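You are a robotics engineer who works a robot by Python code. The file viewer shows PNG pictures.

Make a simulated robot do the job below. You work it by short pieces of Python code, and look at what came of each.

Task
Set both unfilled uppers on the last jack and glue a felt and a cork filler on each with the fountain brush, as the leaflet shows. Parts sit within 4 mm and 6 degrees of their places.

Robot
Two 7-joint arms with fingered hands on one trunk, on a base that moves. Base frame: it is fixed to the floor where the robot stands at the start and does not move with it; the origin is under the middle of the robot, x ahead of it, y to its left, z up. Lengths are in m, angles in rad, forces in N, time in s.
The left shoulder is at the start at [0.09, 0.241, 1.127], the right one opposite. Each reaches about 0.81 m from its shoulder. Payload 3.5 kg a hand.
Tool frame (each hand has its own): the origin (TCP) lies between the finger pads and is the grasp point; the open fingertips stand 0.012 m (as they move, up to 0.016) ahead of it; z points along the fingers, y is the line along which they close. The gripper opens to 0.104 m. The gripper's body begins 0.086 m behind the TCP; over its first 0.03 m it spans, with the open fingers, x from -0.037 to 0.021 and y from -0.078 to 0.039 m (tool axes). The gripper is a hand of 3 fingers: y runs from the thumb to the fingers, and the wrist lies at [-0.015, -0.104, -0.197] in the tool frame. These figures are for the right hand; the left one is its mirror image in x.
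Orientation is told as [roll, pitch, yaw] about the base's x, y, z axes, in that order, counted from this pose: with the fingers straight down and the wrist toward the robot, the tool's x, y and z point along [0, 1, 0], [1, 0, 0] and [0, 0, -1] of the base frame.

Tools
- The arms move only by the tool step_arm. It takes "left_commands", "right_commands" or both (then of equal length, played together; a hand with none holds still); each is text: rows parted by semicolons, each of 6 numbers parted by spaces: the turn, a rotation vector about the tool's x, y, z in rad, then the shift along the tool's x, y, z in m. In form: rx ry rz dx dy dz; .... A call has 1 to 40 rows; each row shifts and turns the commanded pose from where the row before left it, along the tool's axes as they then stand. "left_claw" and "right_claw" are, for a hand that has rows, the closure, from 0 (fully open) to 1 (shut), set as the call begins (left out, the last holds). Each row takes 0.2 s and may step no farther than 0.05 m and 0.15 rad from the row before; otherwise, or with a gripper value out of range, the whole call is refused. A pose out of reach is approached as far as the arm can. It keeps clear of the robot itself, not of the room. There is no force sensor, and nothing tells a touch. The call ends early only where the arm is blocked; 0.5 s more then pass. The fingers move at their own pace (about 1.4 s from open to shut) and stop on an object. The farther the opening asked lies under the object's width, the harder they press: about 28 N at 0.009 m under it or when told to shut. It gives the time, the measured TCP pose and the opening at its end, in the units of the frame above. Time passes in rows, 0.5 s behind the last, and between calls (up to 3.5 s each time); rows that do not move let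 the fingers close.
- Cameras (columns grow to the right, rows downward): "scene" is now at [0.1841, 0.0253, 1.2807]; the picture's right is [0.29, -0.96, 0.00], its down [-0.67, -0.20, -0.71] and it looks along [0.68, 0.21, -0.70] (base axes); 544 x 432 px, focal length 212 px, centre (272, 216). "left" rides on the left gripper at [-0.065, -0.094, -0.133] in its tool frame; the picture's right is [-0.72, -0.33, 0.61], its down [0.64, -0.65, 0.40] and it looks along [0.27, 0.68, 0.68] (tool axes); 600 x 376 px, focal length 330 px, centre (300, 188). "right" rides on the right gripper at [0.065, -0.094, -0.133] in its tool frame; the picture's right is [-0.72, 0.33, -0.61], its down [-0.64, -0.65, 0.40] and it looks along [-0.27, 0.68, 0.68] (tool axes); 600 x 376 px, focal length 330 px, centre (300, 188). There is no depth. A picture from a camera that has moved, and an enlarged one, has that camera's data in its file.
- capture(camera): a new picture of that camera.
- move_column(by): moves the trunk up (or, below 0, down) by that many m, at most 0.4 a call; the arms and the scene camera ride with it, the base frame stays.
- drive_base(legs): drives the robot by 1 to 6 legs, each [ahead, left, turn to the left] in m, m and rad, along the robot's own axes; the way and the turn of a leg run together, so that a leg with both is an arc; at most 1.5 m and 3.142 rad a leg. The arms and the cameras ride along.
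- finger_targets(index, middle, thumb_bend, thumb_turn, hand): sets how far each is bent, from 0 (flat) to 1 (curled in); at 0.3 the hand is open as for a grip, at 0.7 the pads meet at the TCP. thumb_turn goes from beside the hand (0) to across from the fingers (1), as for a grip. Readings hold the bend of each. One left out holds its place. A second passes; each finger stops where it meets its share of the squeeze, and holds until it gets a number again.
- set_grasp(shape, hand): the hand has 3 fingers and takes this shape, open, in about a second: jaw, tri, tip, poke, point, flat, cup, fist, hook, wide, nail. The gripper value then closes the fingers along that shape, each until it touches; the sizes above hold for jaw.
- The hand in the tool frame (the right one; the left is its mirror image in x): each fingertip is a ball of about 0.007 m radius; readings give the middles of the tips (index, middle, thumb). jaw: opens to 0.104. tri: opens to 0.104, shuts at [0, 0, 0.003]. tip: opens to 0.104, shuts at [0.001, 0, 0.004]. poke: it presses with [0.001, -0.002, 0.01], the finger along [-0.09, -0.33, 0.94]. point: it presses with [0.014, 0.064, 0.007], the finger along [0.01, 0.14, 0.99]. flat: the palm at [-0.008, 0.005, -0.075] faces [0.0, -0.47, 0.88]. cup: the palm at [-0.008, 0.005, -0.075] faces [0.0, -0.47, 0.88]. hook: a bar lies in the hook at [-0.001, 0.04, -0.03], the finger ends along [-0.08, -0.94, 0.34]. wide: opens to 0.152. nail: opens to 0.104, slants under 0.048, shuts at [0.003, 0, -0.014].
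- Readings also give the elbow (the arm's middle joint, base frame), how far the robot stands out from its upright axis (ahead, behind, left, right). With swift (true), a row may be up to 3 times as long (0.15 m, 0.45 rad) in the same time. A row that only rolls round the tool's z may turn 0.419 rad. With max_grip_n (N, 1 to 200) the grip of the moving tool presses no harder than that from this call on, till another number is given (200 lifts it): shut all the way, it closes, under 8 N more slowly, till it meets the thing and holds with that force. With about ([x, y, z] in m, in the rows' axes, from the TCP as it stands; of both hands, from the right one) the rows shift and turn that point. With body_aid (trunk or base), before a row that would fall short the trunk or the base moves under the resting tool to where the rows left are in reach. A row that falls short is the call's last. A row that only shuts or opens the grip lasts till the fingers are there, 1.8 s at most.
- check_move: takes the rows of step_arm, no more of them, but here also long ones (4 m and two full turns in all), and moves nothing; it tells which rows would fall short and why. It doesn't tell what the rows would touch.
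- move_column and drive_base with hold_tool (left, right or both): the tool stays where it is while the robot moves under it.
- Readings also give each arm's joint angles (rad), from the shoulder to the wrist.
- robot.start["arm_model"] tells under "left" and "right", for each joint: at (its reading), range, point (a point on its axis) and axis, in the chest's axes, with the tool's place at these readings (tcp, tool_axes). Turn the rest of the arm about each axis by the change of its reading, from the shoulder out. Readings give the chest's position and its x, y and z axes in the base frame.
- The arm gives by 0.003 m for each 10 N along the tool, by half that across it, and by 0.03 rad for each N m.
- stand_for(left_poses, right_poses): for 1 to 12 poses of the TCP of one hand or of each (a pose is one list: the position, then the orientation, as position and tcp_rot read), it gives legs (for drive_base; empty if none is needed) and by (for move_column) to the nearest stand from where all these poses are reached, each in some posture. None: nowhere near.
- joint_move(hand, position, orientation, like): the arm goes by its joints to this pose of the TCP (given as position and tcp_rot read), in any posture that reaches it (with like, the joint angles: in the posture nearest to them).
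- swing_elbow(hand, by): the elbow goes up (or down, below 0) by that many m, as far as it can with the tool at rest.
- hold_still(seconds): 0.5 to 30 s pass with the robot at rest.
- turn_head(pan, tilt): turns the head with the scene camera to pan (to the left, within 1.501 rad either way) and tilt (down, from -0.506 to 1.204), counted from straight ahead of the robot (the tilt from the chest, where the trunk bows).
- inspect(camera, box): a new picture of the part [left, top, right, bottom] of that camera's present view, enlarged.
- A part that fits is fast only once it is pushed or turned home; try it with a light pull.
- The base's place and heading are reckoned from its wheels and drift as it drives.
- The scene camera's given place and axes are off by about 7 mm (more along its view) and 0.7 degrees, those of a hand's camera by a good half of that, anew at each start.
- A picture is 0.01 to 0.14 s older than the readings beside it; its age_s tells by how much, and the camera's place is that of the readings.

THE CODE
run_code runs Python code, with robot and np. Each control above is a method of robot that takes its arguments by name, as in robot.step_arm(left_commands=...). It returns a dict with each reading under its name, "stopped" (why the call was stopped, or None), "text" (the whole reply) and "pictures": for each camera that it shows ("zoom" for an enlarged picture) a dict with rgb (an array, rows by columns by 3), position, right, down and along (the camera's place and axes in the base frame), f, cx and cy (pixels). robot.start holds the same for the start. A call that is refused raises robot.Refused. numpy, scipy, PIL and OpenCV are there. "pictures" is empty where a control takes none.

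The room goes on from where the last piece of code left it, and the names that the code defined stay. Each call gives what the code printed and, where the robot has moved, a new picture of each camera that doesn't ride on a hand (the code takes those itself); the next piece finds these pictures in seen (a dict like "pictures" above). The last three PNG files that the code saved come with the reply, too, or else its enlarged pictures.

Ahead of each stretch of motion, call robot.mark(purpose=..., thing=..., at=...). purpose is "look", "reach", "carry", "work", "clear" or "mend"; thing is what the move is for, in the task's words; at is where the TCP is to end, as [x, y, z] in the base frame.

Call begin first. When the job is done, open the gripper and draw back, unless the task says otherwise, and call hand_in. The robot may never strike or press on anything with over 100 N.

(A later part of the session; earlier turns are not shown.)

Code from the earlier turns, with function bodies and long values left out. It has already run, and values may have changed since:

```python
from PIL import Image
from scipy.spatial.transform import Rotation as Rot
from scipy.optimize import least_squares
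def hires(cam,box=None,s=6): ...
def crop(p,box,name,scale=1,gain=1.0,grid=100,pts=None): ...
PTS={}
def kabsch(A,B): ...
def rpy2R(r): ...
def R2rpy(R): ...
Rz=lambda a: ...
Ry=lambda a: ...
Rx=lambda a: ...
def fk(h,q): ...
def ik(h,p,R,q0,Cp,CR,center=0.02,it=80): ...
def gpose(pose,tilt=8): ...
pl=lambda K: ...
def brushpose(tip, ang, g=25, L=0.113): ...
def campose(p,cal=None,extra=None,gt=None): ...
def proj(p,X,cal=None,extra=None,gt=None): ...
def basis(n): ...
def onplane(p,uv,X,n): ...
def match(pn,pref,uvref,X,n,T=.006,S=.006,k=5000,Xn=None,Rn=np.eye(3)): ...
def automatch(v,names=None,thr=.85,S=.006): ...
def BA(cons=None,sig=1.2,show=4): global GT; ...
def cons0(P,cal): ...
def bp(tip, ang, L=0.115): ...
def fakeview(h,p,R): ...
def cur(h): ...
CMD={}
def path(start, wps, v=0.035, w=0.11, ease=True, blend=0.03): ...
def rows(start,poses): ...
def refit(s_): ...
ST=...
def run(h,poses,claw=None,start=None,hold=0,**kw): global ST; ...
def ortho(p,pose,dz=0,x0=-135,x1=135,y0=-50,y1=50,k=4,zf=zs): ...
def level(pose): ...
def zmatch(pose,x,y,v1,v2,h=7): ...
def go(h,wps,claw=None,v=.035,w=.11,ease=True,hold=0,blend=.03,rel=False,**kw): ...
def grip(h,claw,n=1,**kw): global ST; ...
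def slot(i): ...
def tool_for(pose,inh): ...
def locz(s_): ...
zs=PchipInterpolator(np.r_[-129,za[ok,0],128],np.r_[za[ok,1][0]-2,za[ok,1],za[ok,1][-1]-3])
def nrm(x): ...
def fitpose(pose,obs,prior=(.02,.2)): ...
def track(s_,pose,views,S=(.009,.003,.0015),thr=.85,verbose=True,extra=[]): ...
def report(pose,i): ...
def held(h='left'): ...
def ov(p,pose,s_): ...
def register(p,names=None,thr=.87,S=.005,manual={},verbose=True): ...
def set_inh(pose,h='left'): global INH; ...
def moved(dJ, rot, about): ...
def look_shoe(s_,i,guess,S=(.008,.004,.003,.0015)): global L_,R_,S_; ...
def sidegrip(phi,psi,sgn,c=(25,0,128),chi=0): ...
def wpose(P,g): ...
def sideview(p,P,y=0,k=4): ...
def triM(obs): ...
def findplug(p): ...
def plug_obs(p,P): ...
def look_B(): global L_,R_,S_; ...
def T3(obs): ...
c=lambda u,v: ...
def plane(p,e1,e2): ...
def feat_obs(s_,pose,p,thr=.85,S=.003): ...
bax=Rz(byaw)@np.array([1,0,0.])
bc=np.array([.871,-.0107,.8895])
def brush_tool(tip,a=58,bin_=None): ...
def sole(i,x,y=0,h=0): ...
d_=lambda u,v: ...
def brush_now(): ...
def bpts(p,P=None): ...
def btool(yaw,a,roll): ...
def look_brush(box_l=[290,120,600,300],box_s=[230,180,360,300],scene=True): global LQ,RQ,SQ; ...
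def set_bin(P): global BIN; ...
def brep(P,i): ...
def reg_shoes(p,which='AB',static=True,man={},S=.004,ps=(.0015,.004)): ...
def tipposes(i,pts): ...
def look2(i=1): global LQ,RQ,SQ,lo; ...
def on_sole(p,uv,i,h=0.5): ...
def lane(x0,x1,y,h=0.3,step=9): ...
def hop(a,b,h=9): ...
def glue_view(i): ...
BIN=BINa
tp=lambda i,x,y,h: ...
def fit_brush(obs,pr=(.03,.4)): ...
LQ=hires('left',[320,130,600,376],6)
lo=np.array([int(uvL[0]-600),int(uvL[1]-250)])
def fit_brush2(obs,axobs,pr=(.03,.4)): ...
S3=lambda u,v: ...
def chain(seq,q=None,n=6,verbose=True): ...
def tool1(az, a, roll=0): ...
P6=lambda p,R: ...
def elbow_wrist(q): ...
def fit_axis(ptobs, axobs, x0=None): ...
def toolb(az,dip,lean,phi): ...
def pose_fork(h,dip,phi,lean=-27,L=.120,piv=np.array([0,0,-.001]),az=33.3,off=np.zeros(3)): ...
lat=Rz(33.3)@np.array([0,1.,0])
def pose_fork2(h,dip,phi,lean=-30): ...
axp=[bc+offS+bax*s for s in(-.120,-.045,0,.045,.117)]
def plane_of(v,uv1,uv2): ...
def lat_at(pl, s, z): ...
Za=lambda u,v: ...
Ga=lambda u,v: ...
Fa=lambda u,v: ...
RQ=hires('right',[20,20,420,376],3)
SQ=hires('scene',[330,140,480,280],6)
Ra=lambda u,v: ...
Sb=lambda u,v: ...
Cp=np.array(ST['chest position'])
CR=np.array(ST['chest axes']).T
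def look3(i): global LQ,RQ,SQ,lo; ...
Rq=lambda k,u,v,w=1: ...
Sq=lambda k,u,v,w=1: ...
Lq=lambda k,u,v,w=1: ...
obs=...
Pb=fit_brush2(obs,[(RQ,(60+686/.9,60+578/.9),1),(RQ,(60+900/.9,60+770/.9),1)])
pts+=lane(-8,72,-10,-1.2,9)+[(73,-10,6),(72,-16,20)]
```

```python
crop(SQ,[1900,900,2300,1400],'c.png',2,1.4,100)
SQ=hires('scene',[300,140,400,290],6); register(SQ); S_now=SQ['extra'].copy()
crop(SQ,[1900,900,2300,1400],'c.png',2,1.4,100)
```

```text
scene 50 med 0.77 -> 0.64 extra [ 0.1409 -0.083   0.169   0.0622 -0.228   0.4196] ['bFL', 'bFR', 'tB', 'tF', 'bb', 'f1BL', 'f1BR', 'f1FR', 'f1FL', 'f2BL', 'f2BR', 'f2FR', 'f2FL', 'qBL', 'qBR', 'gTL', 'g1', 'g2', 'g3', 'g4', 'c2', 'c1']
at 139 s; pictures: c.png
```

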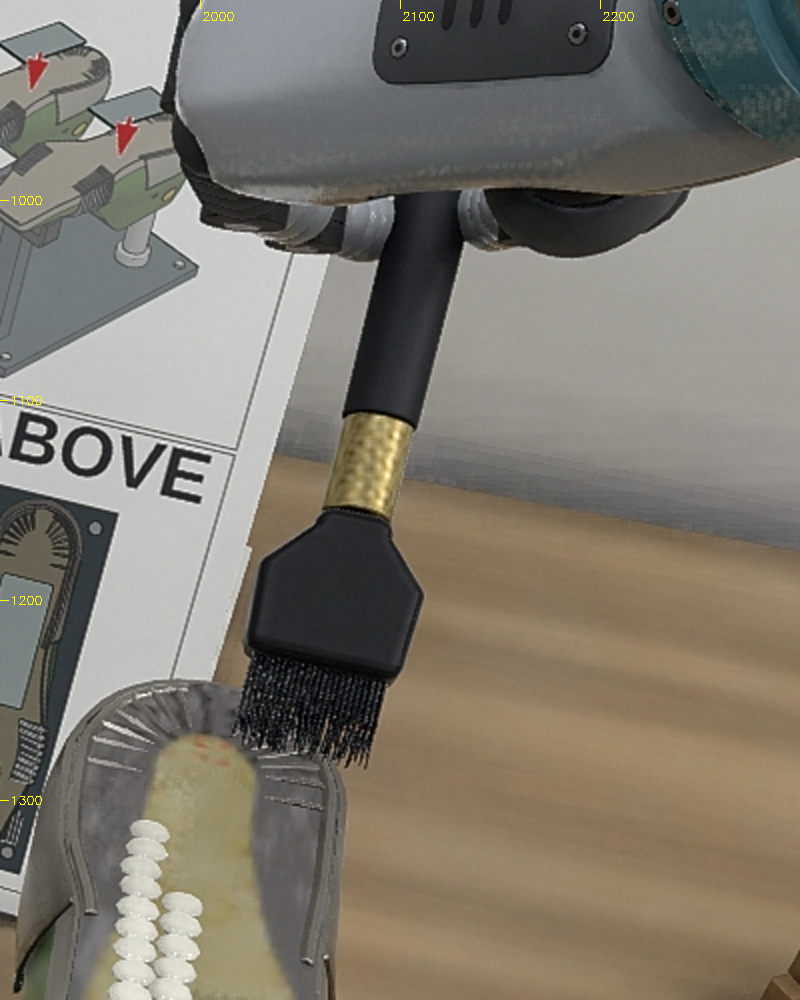

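```python
Sq2=lambda k,u,v,w=1:(SQ,k,(1900+u/2,900+v/2),w)
obs=[Rq('tipL',174,182,.5),Rq('tipR',304,95,.5),Rq('hL',272,277),Rq('hR',399,176),Rq('fer',562,457),Rq('end',1030,935,.2),
     Sq2('tipR',234,738,.5),Sq2('tipL',366,766,.5),Sq2('hR',251,647),Sq2('hL',391,679),Sq2('fer',380,415),
     Lq('tipR',491,360,.5),Lq('tipL',484,438,.4),Lq('hR',631,452),Lq('hL',630,532,.7)]
Pb=fit_brush2(obs,[(RQ,(60+702/.9,60+585/.9),1),(RQ,(60+890/.9,60+790/.9),1),(SQ,(1900+425/2,900+230/2),1)]); brep(Pb,-1); BIN_prev=BIN; set_bin(Pb); print(BIN)
d=BIN[0][:,0]; print('axis at x=0',(BIN[1]-d*BIN[1][0]/d[0])*1000)
print([(x,round(float(zs(x)),1)) for x in range(-20,80,5)])
```

```text
res [-0.5 -0.3 -0.2  0.8  1.2 -0.9  0.3  0.2 -0.4  0.3  0.6 -0.6 -0.7 -0.3 -1.2  0.8  0.4  0.8 -0.6  1.5 -1.2  4.3  0.6  0.   1.5  0.4  0.1  2.1  0.8
  1.4 -3.7  1.2 -0.5] shift [-8.804   1.5201 10.2764] rot [ 0.5267  7.1807 -1.737 ] cam [2.4381 1.188  1.2917]
tipR [ 61.7   0.2 182.3] over sole 29.2
tipL [ 60.6 -24.1 181.8] over sole 28.5
euler [ -0.5621  37.804  177.9594]
(array([[ 0.9843,  0.0036, -0.1765],
       [-0.022 , -0.9895, -0.1431],
       [-0.1752,  0.1447, -0.9738]]), array([ 0.1079, -0.0045, -0.0156]))
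axis at x=0 [ 0.     -2.0705  3.608 ]
[(-20, 172.3), (-15, 171.4), (-10, 170.2), (-5, 168.7), (0, 167.1), (5, 165.5), (10, 163.8), (15, 162.5), (20, 161.6), (25, 160.9), (30, 160.2), (35, 159.3), (40, 158.3), (45, 157.2), (50, 156.1), (55, 154.8), (60, 153.5), (65, 152.1), (70, 150.5), (75, 149.1)]
at 139 s; pictures: none, as the robot has not moved
```

```python
pts=[(54,-5,14),(49,0,6)]+lane(49,71,0.5,-.2,8); pts+=hop(pts[-1],(-8,-9,0))+[(-8,-9,5)]
RBT=CMD['right'][1]
run('right',tipposes(-1,pts),start=cur('right'))
look3(-1); register(SQ); Image.fromarray(np.hstack([glue_view(-1),np.zeros((1080,10,3),np.uint8)])).save('d.png'); crop(SQ,[1700,1100,2200,1760],'c.png',1.6,1.3,100,pts=bpts(SQ)[:4]); crop(RQ,[60,60,1260,1128],'a.png',.9,1.2,100,pts=bpts(RQ)[:4]); crop(LQ,[*lo,*(lo+[850,450])],'b.png',1.6,1.3,100,pts=bpts(LQ)[:4])
```

```text
t 142.1 stopped None pos [0.779  0.1821 1.1085] err mm [ 1.9295 -1.2713  0.6353] rot err deg [ 0.1298 -0.2285  0.0457] open 0.0114
 tips [[0.0046, 0.0113, 0.0039], [-0.0108, 0.0108, 0.003], [-0.0001, -0.0136, 0.002]] q [1.756, 0.532, -1.534, 1.991, 0.857, -1.051, -0.079] chest [0.2775, 0.2099, 1.2277]
tipR [ -5.2   2.1 175.6] over sole 6.8
tipL [ -6.3 -22.3 175.1] over sole 5.9
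euler [ -0.5332  38.0311 177.9409]
scene 49 med 0.46 -> 0.42 extra [-0.0591  0.0531  0.2644  0.152  -0.014   0.2184] ['bFL', 'bFR', 'tF', 'f1BL', 'f1BR', 'f1FR', 'f1FL', 'f2BL', 'f2BR', 'f2FR', 'qBL', 'qBR', 'gTL', 'g1', 'g3', 'g4', 'c2', 'c1']
at 142 s; pictures: scene, c.png, a.png, b.png
```

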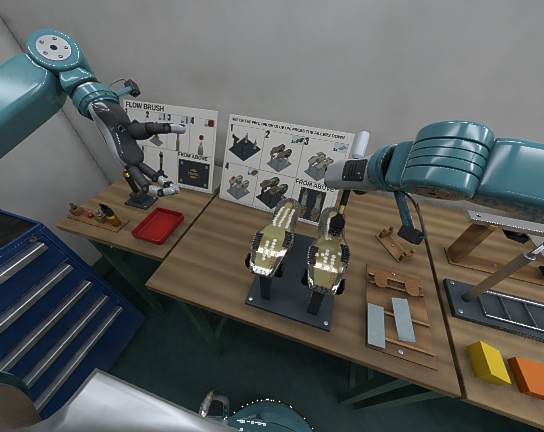

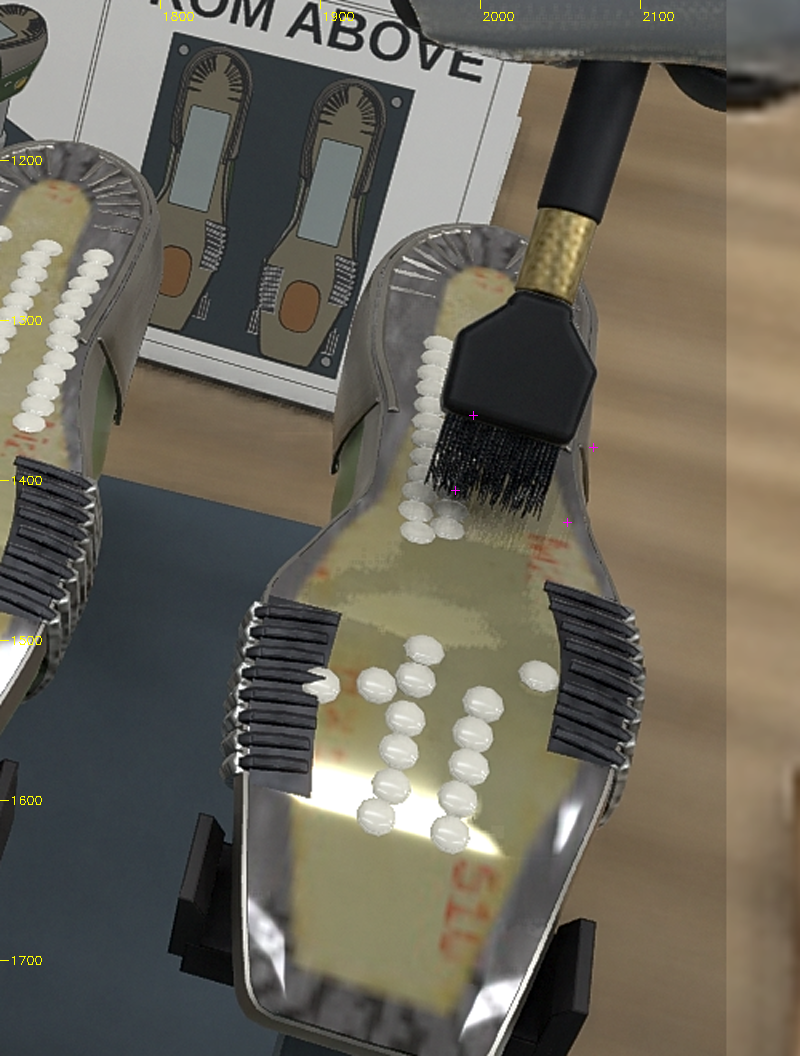

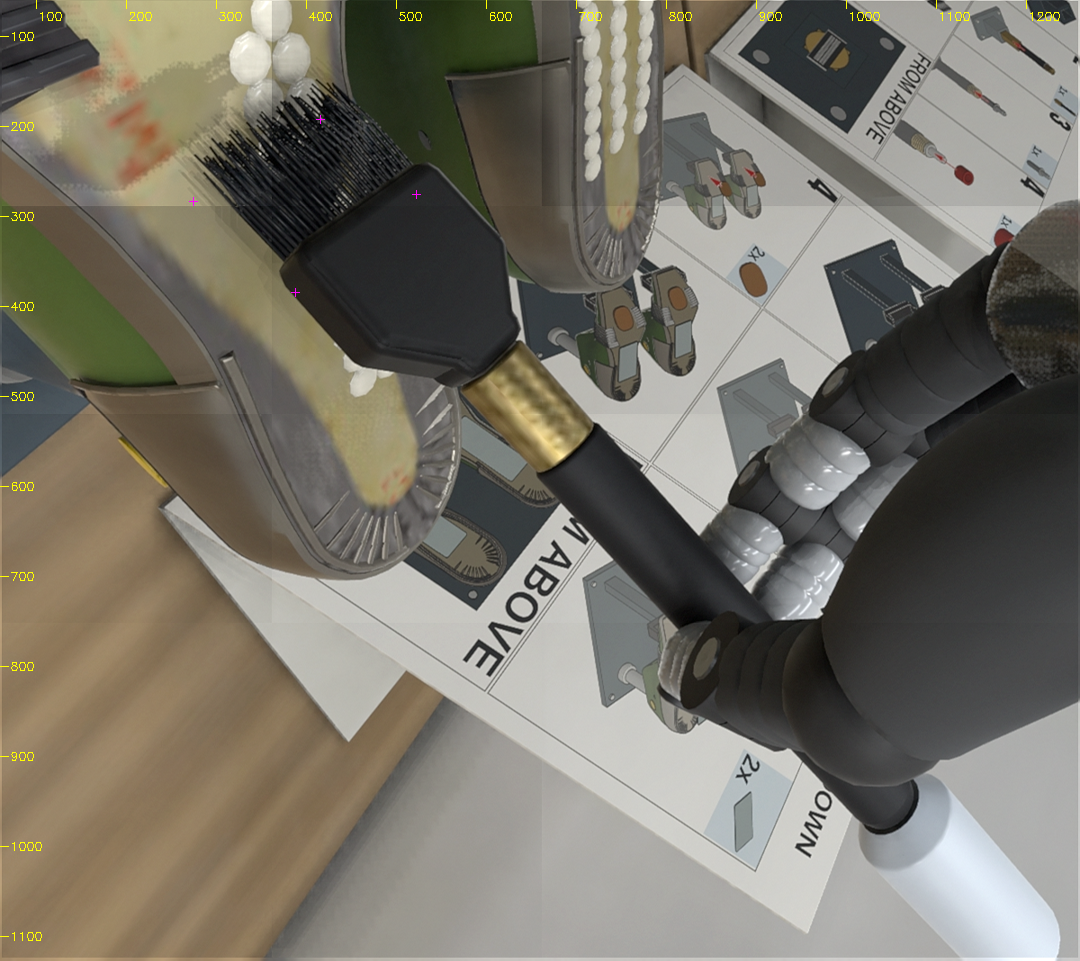

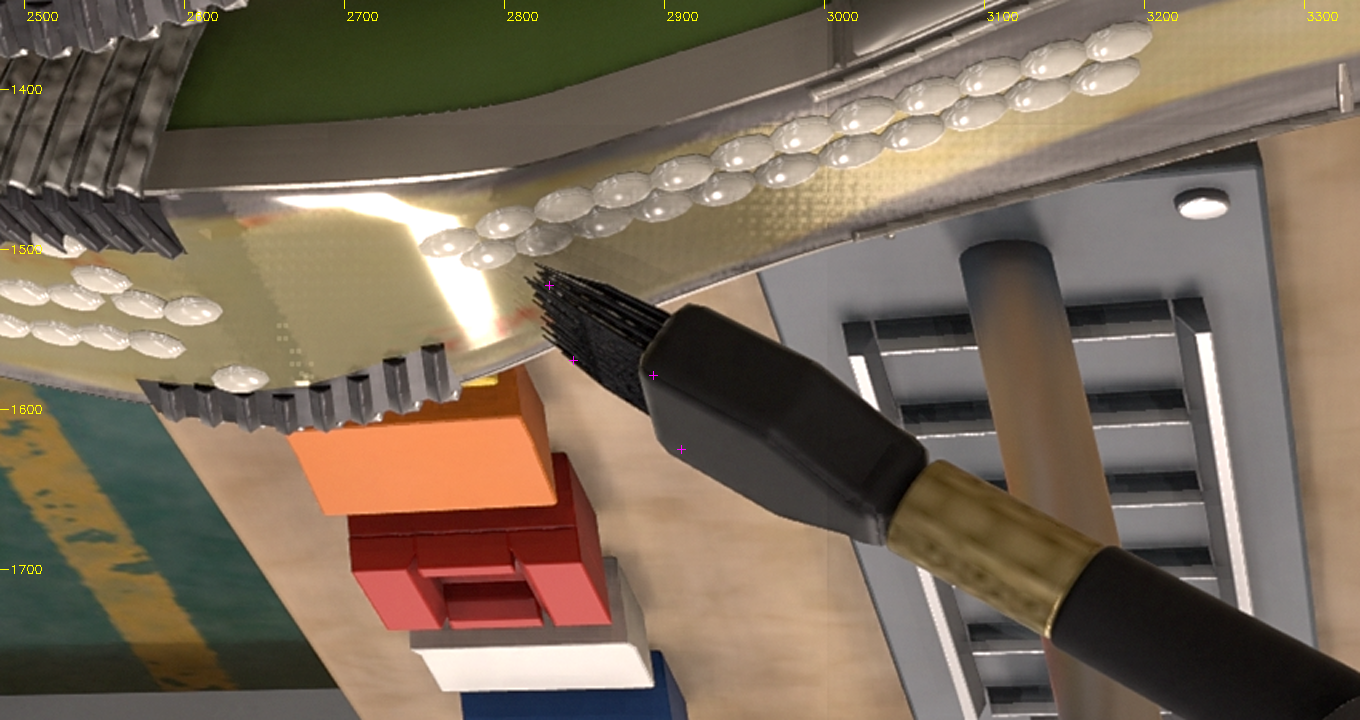

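```python
obs=[Rq('tipL',200,161,.5),Rq('tipR',333,82,.5),Rq('hL',291,260),Rq('hR',421,165),Rq('fer',574,448),
     Sq('tipR',426,484,.5),Sq('tipL',541,517,.5),Sq('hR',446,409),Sq('hL',567,444),Sq('fer',569,213),
     Lq('tipR',535,266,.5),Lq('tipL',543,340,.4),Lq('hR',643,362),Lq('hL',661,440,.7),Lq('fer',1078,592,.5)]
Pb=fit_brush2(obs,[(RQ,(60+706/.9,60+580/.9),1),(RQ,(60+888/.9,60+798/.9),1),(SQ,(1700+612/1.6,1100+70/1.6),1)]); brep(Pb,-1); set_bin(Pb); print(BIN)
d=BIN[0][:,0]; print('axis at x=0',(BIN[1]-d*BIN[1][0]/d[0])*1000)
for u,v in((977,113),(1042,94),(1107,76)): print(on_sole(LQ,lo+np.array([u,v])/1.6,-1,.7).round(1),end=' ')
```

```text
res [-0.1 -0.5 -0.5  1.   2.2 -2.2  0.5  0.2 -0.9  0.7  0.3 -0.2 -0.7  0.6  1.1 -0.1 -0.2  0.5 -0.6  1.2  0.4  0.7  1.4  0.6 -0.2  0.3  0.2 -1.  -0.1
  1.4 -4.   1.5  0.3] shift [-0.7812  6.2359  0.5546] rot [ 0.833  -0.154  -2.3601] cam [2.2619 1.5736 1.3473]
tipR [ -5.7   8.2 176.3] over sole 7.4
tipL [ -7.7 -16.  175.5] over sole 5.9
euler [ -1.6039  38.1156 174.9205]
(array([[ 0.9837,  0.042 , -0.1746],
       [ 0.0194, -0.9914, -0.1294],
       [-0.1786,  0.1239, -0.9761]]), array([ 0.1082,  0.0015, -0.0176]))
axis at x=0 [ 0.     -0.6526  2.008 ]
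[ 46.3   6.1 157.6] [ 53.5   6.4 155.9] [ 60.7   6.1 154. ]
at 142 s; pictures: none, as the robot has not moved
```

```python
RBT=cur('right')[1]
pts=lane(-8,72,-8,-.3,9)+[(73,-8,6),(70,-16,22)]
run('right',tipposes(-1,pts),start=cur('right'))
look3(-1); SQ=hires('scene',[230,140,400,300],6); register(SQ); crop(SQ,[1900,900,2300,1400],'b.png',2,1.4,100); Image.fromarray(glue_view(-1)).save('c.png')
```

```text
t 145.0 stopped None pos [0.8541 0.1683 1.1058] err mm [-1.2711  0.456  -0.9106] rot err deg [ 0.131   0.0948 -0.0104] open 0.0113
 tips [[0.0046, 0.0113, 0.0039], [-0.0108, 0.0108, 0.003], [-0.0001, -0.0136, 0.002]] q [1.737, 0.487, -1.534, 1.677, 0.988, -0.883, -0.339] chest [0.2771, 0.2099, 1.2278]
tipR [ 69.6  -3.3 172.6] over sole 22.0
tipL [ 67.6 -27.5 171.7] over sole 20.5
euler [ -1.7561  38.007  174.8163]
scene 58 med 0.2 -> 0.19 extra [ 0.0187 -0.0737  0.205   0.0976 -0.0213  0.2643] ['bFL', 'bFR', 'tB', 'tF', 'bb', 'f1BL', 'f1BR', 'f1FR', 'f1FL', 'f2BL', 'f2BR', 'f2FR', 'f2FL', 'qBL', 'qBR', 'gTL', 'g1', 'g2', 'g3', 'g4', 'g5', 'c2', 'c1']
at 145 s; pictures: scene, a.png, b.png, c.png
```

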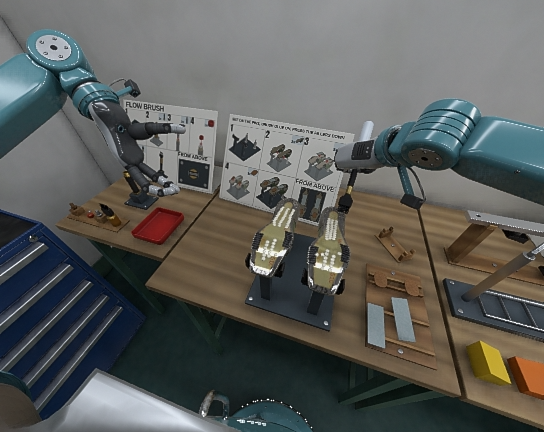

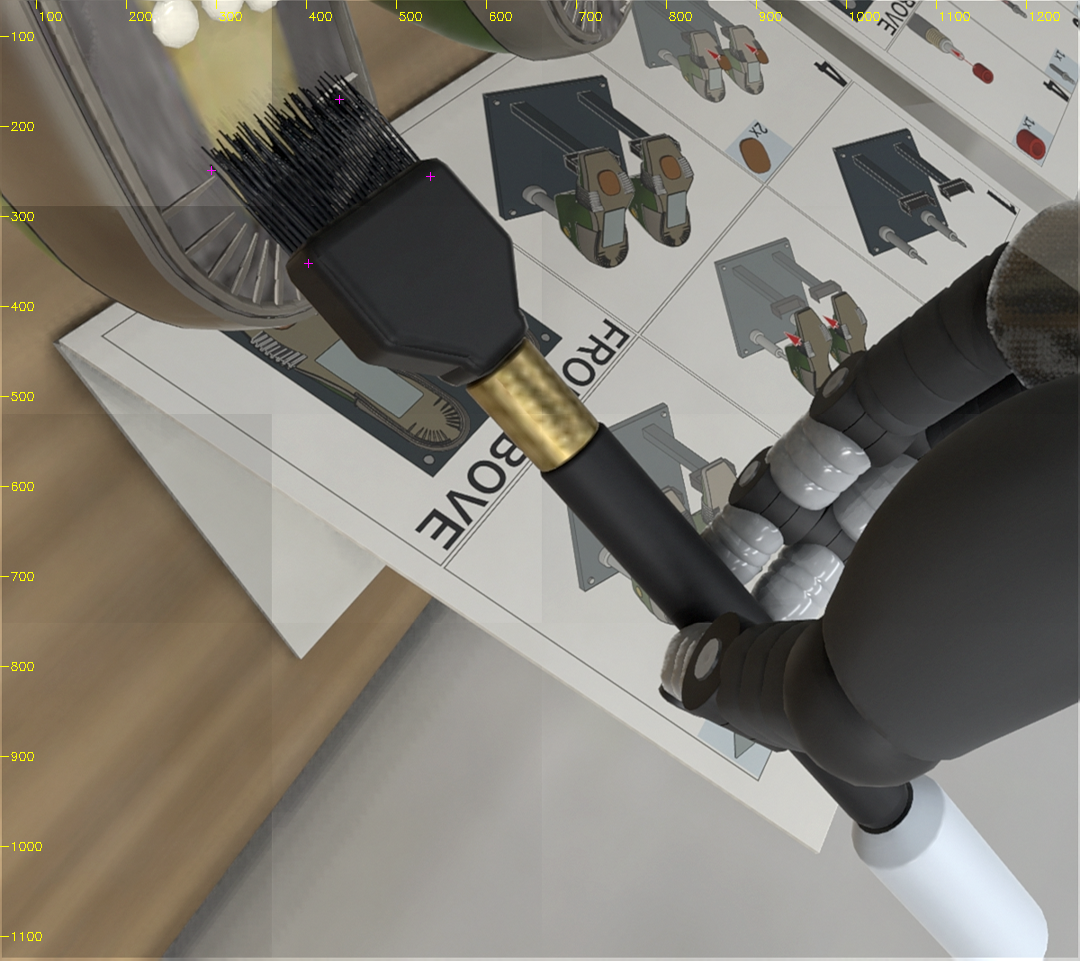

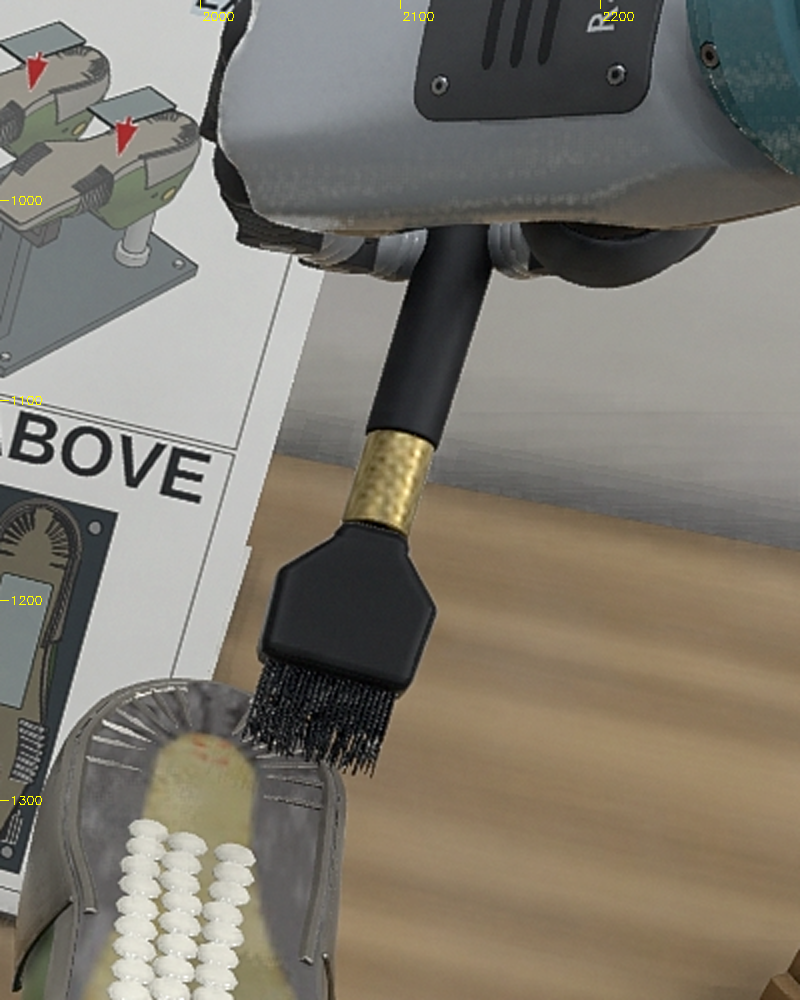

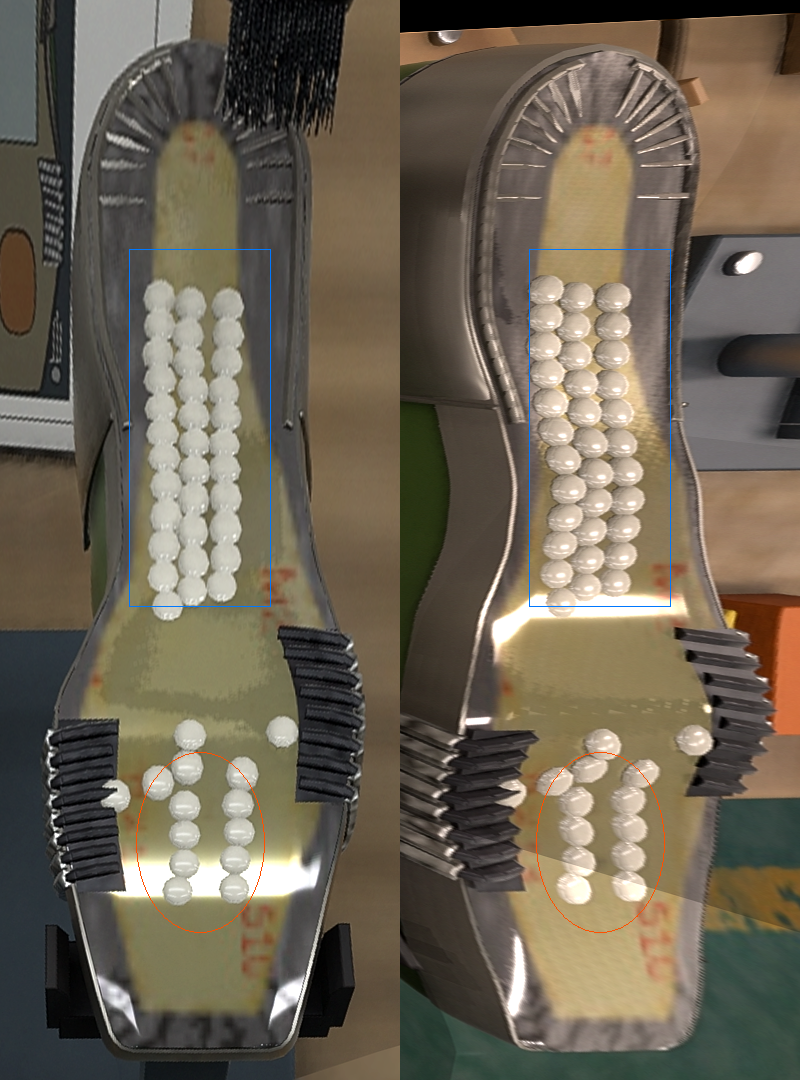

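```python
Image.fromarray(np.hstack([glue_view(1),glue_view(-1)[:,:400]])).save('a.png')
obs=[Rq('tipL',208,153,.5),Rq('tipR',340,76,.5),Rq('hL',297,255),Rq('hR',428,160),Rq('fer',577,446),
     Sq2('tipR',244,737,.5),Sq2('tipL',374,774,.5),Sq2('hR',265,652),Sq2('hL',401,692),Sq2('fer',403,434)]
crop(LQ,[*lo,*(lo+[700,450])],'b.png',1.6,1.3,100,pts=bpts(LQ)[:4])
```

```text
at 145 s; pictures: a.png, b.png
```

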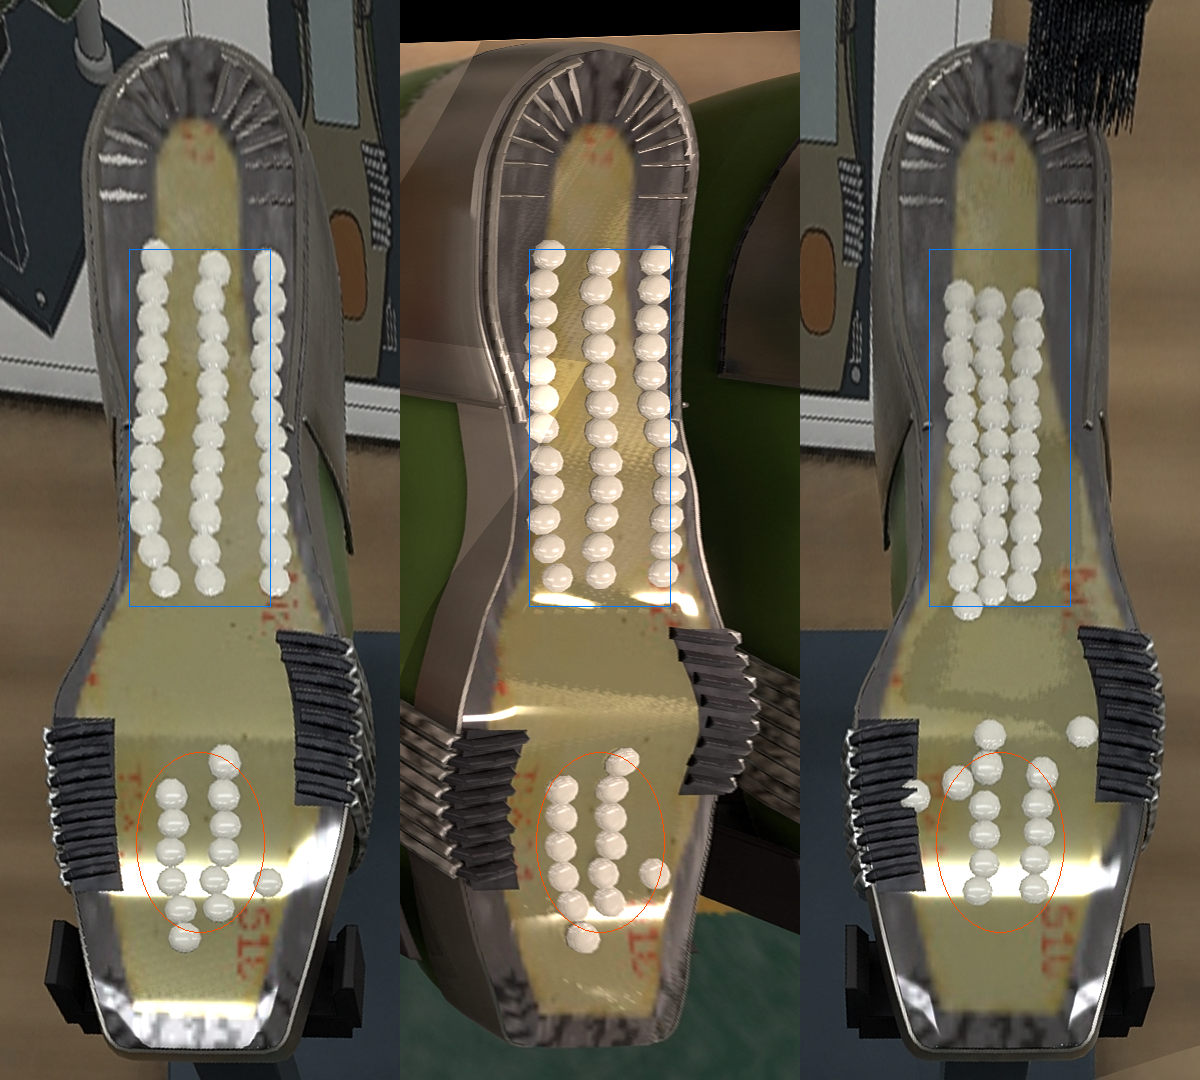

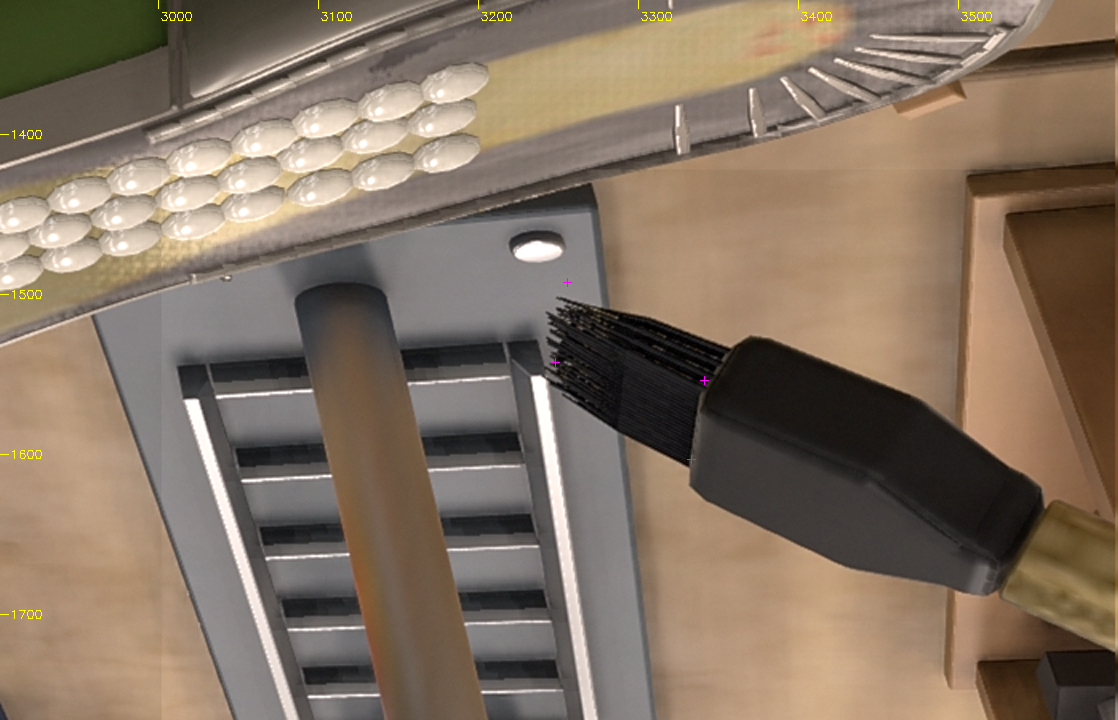

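```python
obs+= [Lq('tipR',556,299,.5),Lq('tipL',548,382,.4),Lq('hR',700,397),Lq('hL',694,478,.7)]
Pb=fit_brush2(obs,[(RQ,(60+708/.9,60+580/.9),1),(RQ,(60+886/.9,60+798/.9),1),(SQ,(1900+458/2,900+240/2),1)]); set_bin(Pb); print(BIN)
def stand_pose(h,roll=-8,latm=-.002):
    Rb=Rz(33.3)@Rx(roll); tip=bc+bax*.114+lat*latm; tip[2]=.8882+h; R=Rb@BIN[0].T; return tip-R@BIN[1],R
wps=[([.835,.10,1.135],btool(145,24,-4)),([.848,0.005,1.06],btool(78,5,-8)),stand_pose(.075),stand_pose(.028)]
poses=path(cur('right'),wps,.035,.13,blend=.02)
q=np.array(ST['right_joint angles'])
for p,R in poses: 
    t=p+R@BIN[1]; q,e,m=ik('right',p,R,q,Cp,CR); print(t.round(3),(t-R@BIN[0][:,0]*.237).round(3),'cam',(p+R@[.068,-.102,-.141]).round(3),round(e,4),round(m,2))
```

```text
res [-0.7  0.  -0.6  0.9  1.7 -1.7  0.3  0.2 -0.2  0.5 -0.5  0.4 -1.4  0.6  0.7  0.6 -0.3  0.2 -1.6  2.2  1.1  0.9  0.8 -0.1  0.5  2.2 -0.4  0.  -2.9
  3.  -0.2] shift [-0.8616  0.7293  3.0489] rot [1.1918 0.3865 0.9881] cam [2.1242 0.6466 2.0971]
(array([[ 0.9822,  0.0457, -0.1824],
       [ 0.0171, -0.9877, -0.1556],
       [-0.1872,  0.1497, -0.9708]]), array([ 0.1065,  0.0018, -0.0204]))
[0.766 0.176 1.045] [0.954 0.144 1.185] cam [0.686 0.096 1.164] 0.0 0.82
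[0.76  0.171 1.057] [0.951 0.114 1.186] cam [0.678 0.098 1.178] 0.0 0.81
[0.756 0.166 1.069] [0.945 0.084 1.186] cam [0.672 0.1   1.193] 0.0 0.81
[0.754 0.161 1.082] [0.938 0.055 1.187] cam [0.669 0.102 1.209] 0.0 0.76
[0.756 0.158 1.089] [0.93  0.027 1.184] cam [0.67  0.106 1.218] 0.0 0.72
[0.765 0.158 1.085] [0.922 0.004 1.173] cam [0.674 0.112 1.212] 0.0 0.69
[0.775 0.157 1.08 ] [ 0.912 -0.018  1.161] cam [0.68  0.118 1.207] 0.0 0.66
[0.787 0.155 1.075] [ 0.902 -0.039  1.148] cam [0.688 0.124 1.201] 0.0 0.63
[0.8   0.152 1.071] [ 0.89  -0.057  1.136] cam [0.698 0.128 1.197] 0.0 0.6
[0.813 0.147 1.067] [ 0.877 -0.074  1.123] cam [0.71  0.131 1.192] 0.0 0.58
[0.827 0.141 1.063] [ 0.863 -0.089  1.11 ] cam [0.723 0.133 1.189] 0.0 0.55
[0.842 0.132 1.059] [ 0.849 -0.102  1.097] cam [0.738 0.132 1.185] 0.0 0.53
[0.856 0.122 1.055] [ 0.835 -0.112  1.084] cam [0.754 0.13  1.182] 0.0 0.51
[0.872 0.112 1.049] [ 0.821 -0.119  1.069] cam [0.771 0.127 1.177] 0.0 0.49
[0.889 0.104 1.036] [ 0.81  -0.118  1.053] cam [0.791 0.131 1.163] 0.0 0.46
[0.907 0.097 1.021] [ 0.799 -0.114  1.035] cam [0.811 0.135 1.148] 0.0 0.44
[0.924 0.087 1.007] [ 0.79  -0.108  1.017] cam [0.833 0.136 1.134] 0.0 0.42
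[0.94  0.076 0.992] [ 0.781 -0.1    0.999] cam [0.854 0.135 1.119] 0.0 0.4
[0.954 0.064 0.978] [ 0.775 -0.091  0.981] cam [0.876 0.131 1.105] 0.0 0.38
[0.967 0.051 0.96 ] [ 0.769 -0.08   0.96 ] cam [0.897 0.126 1.088] 0.0 0.37
[0.967 0.05  0.928] [ 0.769 -0.08   0.928] cam [0.897 0.126 1.056] 0.0 0.4
[0.967 0.05  0.916] [ 0.769 -0.08   0.916] cam [0.897 0.126 1.044] 0.0 0.42
at 145 s; pictures: none, as the robot has not moved
```

```python
robot.mark(purpose='carry',thing='fountain brush back to its stand',at=stand_pose(0)[0].tolist())
run('right',poses,start=cur('right'))
RQ=hires('right',[20,20,420,376],3); crop(RQ,[60,60,1260,1128],'a.png',.9,1.3,100,pts=bpts(RQ))
SQ=hires('scene',[330,140,480,290],6); register(SQ); crop(SQ,[2100,1050,2800,1700],'b.png',1.6,1.3,100,pts=bpts(SQ))
```

```text
t 149.9 stopped None pos [ 0.8751 -0.012   0.9187] err mm [-1.6317 -2.5995  2.5973] rot err deg [-0.7904  0.0799  0.094 ] open 0.0113
 tips [[0.0046, 0.0113, 0.0039], [-0.0108, 0.0108, 0.003], [-0.0001, -0.0136, 0.002]] q [1.449, 0.122, -1.485, 0.696, 0.735, -1.6, 1.518] chest [0.278, 0.2081, 1.2291]
scene 47 med 1.19 -> 0.91 extra [-0.0961 -0.0198  0.3826  0.1641 -0.0794  0.0021] ['bFL', 'bFR', 'tB', 'tF', 'bb', 'f1BL', 'f1BR', 'f1FR', 'f1FL', 'f2BL', 'f2BR', 'f2FR', 'f2FL', 'qBL', 'qBR', 'gTL', 'g1', 'g3', 'g4', 'c2', 'c1']
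at 150 s; pictures: scene, a.png, b.png
```

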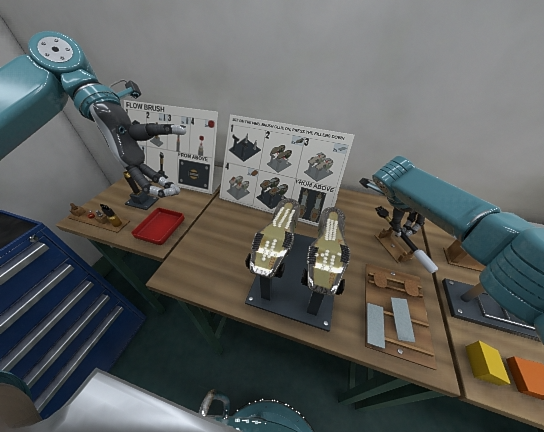

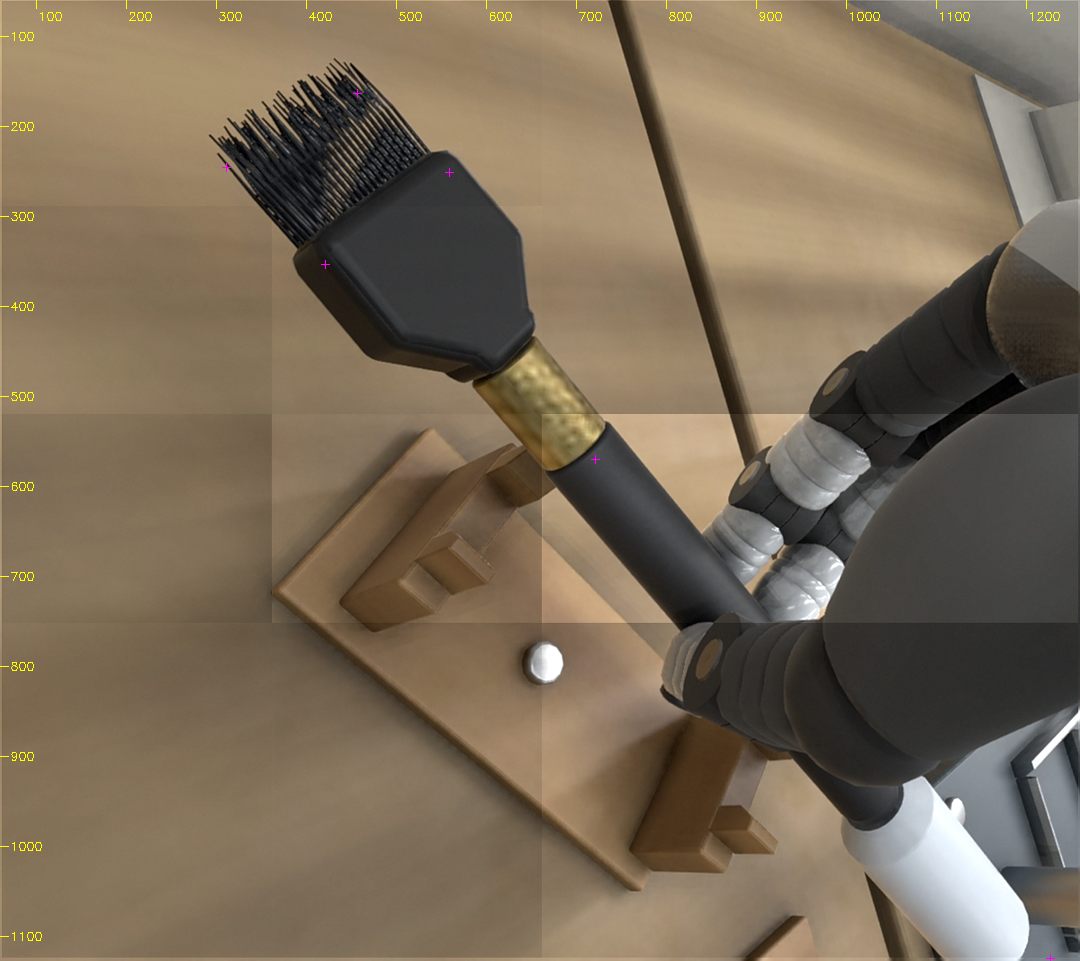

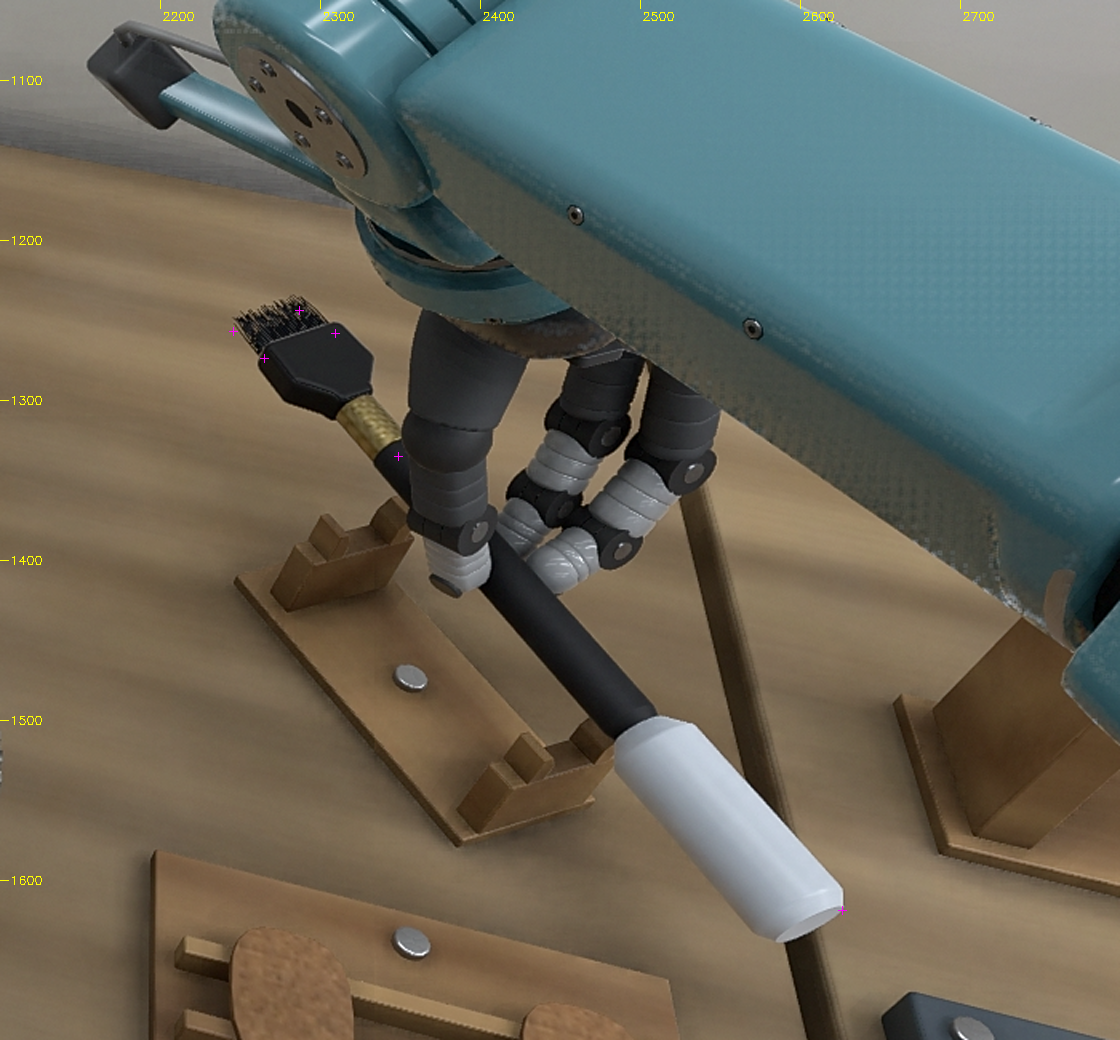

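```python
Ra=lambda u,v:(60+u/.9,60+v/.9); Sb=lambda u,v:(2100+u/1.6,1050+v/1.6)
loc=lambda a,b,c:bc+Rz(33.3)@np.array([a,b,c])/1000
LM=[(loc(37.7,18.1,-8.8),Ra(437,612)),(loc(46.5,18.1,-8.5),Ra(403,580)),(loc(37.2,17.9,-32.1),Ra(372,631)),(loc(37,13.2,3.7),Ra(480,583)),(loc(46.9,13.4,3.8),Ra(445,547)),(PTS['bb'],Ra(544,661))]
s=least_squares(lambda e:np.r_[np.concatenate([(proj(RQ,X-e)-uv)/3 for X,uv in LM]),e/.002],np.zeros(3),x_scale=.001); print('camera offset',s.x*1000,s.fun.round(1))
print('scene check',[ (proj(SQ,X)-np.array(uv)).round(1) for X,uv in((loc(37.7,18.1,-8.8),Sb(315,557)),(PTS['bb'],Sb(410,676)))])
obs=[(RQ,'tipL',Ra(214,141),.5),(RQ,'tipR',Ra(346,63),.5),(RQ,'hL',Ra(305,248),1),(RQ,'hR',Ra(436,153),1),(RQ,'fer',Ra(580,444),1),
     (SQ,'tipL',Sb(234,320),.5),(SQ,'tipR',Sb(302,295),.5),(SQ,'hL',Sb(263,355),1),(SQ,'hR',Sb(338,322),1),(SQ,'fer',Sb(389,452),1),(SQ,'end',Sb(809,922),.7)]
Pb=fit_brush2(obs,[(RQ,Ra(708,580),1),(RQ,Ra(873,803),1),(SQ,Sb(634,724),1)]); set_bin(Pb); d=BIN[0][:,0]; print('axis at x=0',(BIN[1]-d*BIN[1][0]/d[0])*1000)
for s_ in(0,.068,.158,.237): print(((Pb[1]-Pb[0][:,0]*s_-bc)@Rz(33.3)*1000).round(1))
print(np.degrees(Rot.from_matrix(Pb[0]).as_euler('xyz')))
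```

```text
camera offset [-0.5678 -0.2235  1.3414] [-2.   0.3 -2.   0.3  0.8  0.2  2.3  0.3  0.8  0.1  0.3 -1.4 -0.3 -0.1  0.7]
scene check [array([-2.7,  5. ]), array([ 0.6, -0.1])]
res [-0.1  0.3  1.6  0.1  0.  -0.7  2.3 -0.6 -1.6  0.6  0.1  1.3  0.2  0.6 -0.6 -1.1 -1.8  0.   3.4  0.2  0.1 -0.1 -5.8  0.7  0. ] shift [ 4.003  -0.3252  1.6277] rot [-6.0988 -7.5622 -0.7472] cam [ 0.3425 -0.8785  0.8044]
axis at x=0 [0.     1.2723 4.2293]
[114.4  -5.6  30. ]
[46.4 -5.  27. ]
[-43.5  -4.2  23.1]
[-122.4   -3.5   19.6]
[-17.8553  -2.51    32.8046]
at 150 s; pictures: none, as the robot has not moved
```

```python
p0,R0=cur('right'); Rn=Rz(33.3)@Ry(1.5)@Rz(-33.3)@Rz(.3)@R0
go('right',[(p0+lat*.002+[0,0,-.014],Rn),(p0+lat*.002+[0,0,-.0265],Rn)],v=.012)
RQ=hires('right',[20,20,420,376],3); crop(RQ,[60,60,1260,1128],'a.png',.9,1.3,100)
SQ=hires('scene',[330,170,470,300],6); register(SQ); crop(SQ,[2150,1150,2750,1750],'b.png',1.7,1.3,50,pts=[proj(SQ,x) for x in axp])
```

```text
t 151.1 stopped None pos [ 0.876  -0.0093  0.8926] err mm [1.998  1.0284 0.4   ] rot err deg [ 0.4691 -0.0367 -0.1789] open 0.0113
 tips [[0.0046, 0.0113, 0.0039], [-0.0108, 0.0108, 0.003], [-0.0011, -0.0128, 0.0017]] q [1.412, 0.038, -1.489, 0.525, 0.721, -1.524, 1.471] chest [0.2778, 0.2084, 1.2291]
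scene 48 med 1.15 -> 0.89 extra [-0.1163 -0.0939  0.4384  0.0979 -0.0632 -0.0796] ['bFL', 'bFR', 'tB', 'tF', 'bb', 'f1BL', 'f1BR', 'f1FR', 'f1FL', 'f2BL', 'f2BR', 'f2FR', 'f2FL', 'qBL', 'qBR', 'gTL', 'g1', 'g2', 'g3', 'g4', 'c2', 'c1']
at 151 s; pictures: scene, a.png, b.png
```

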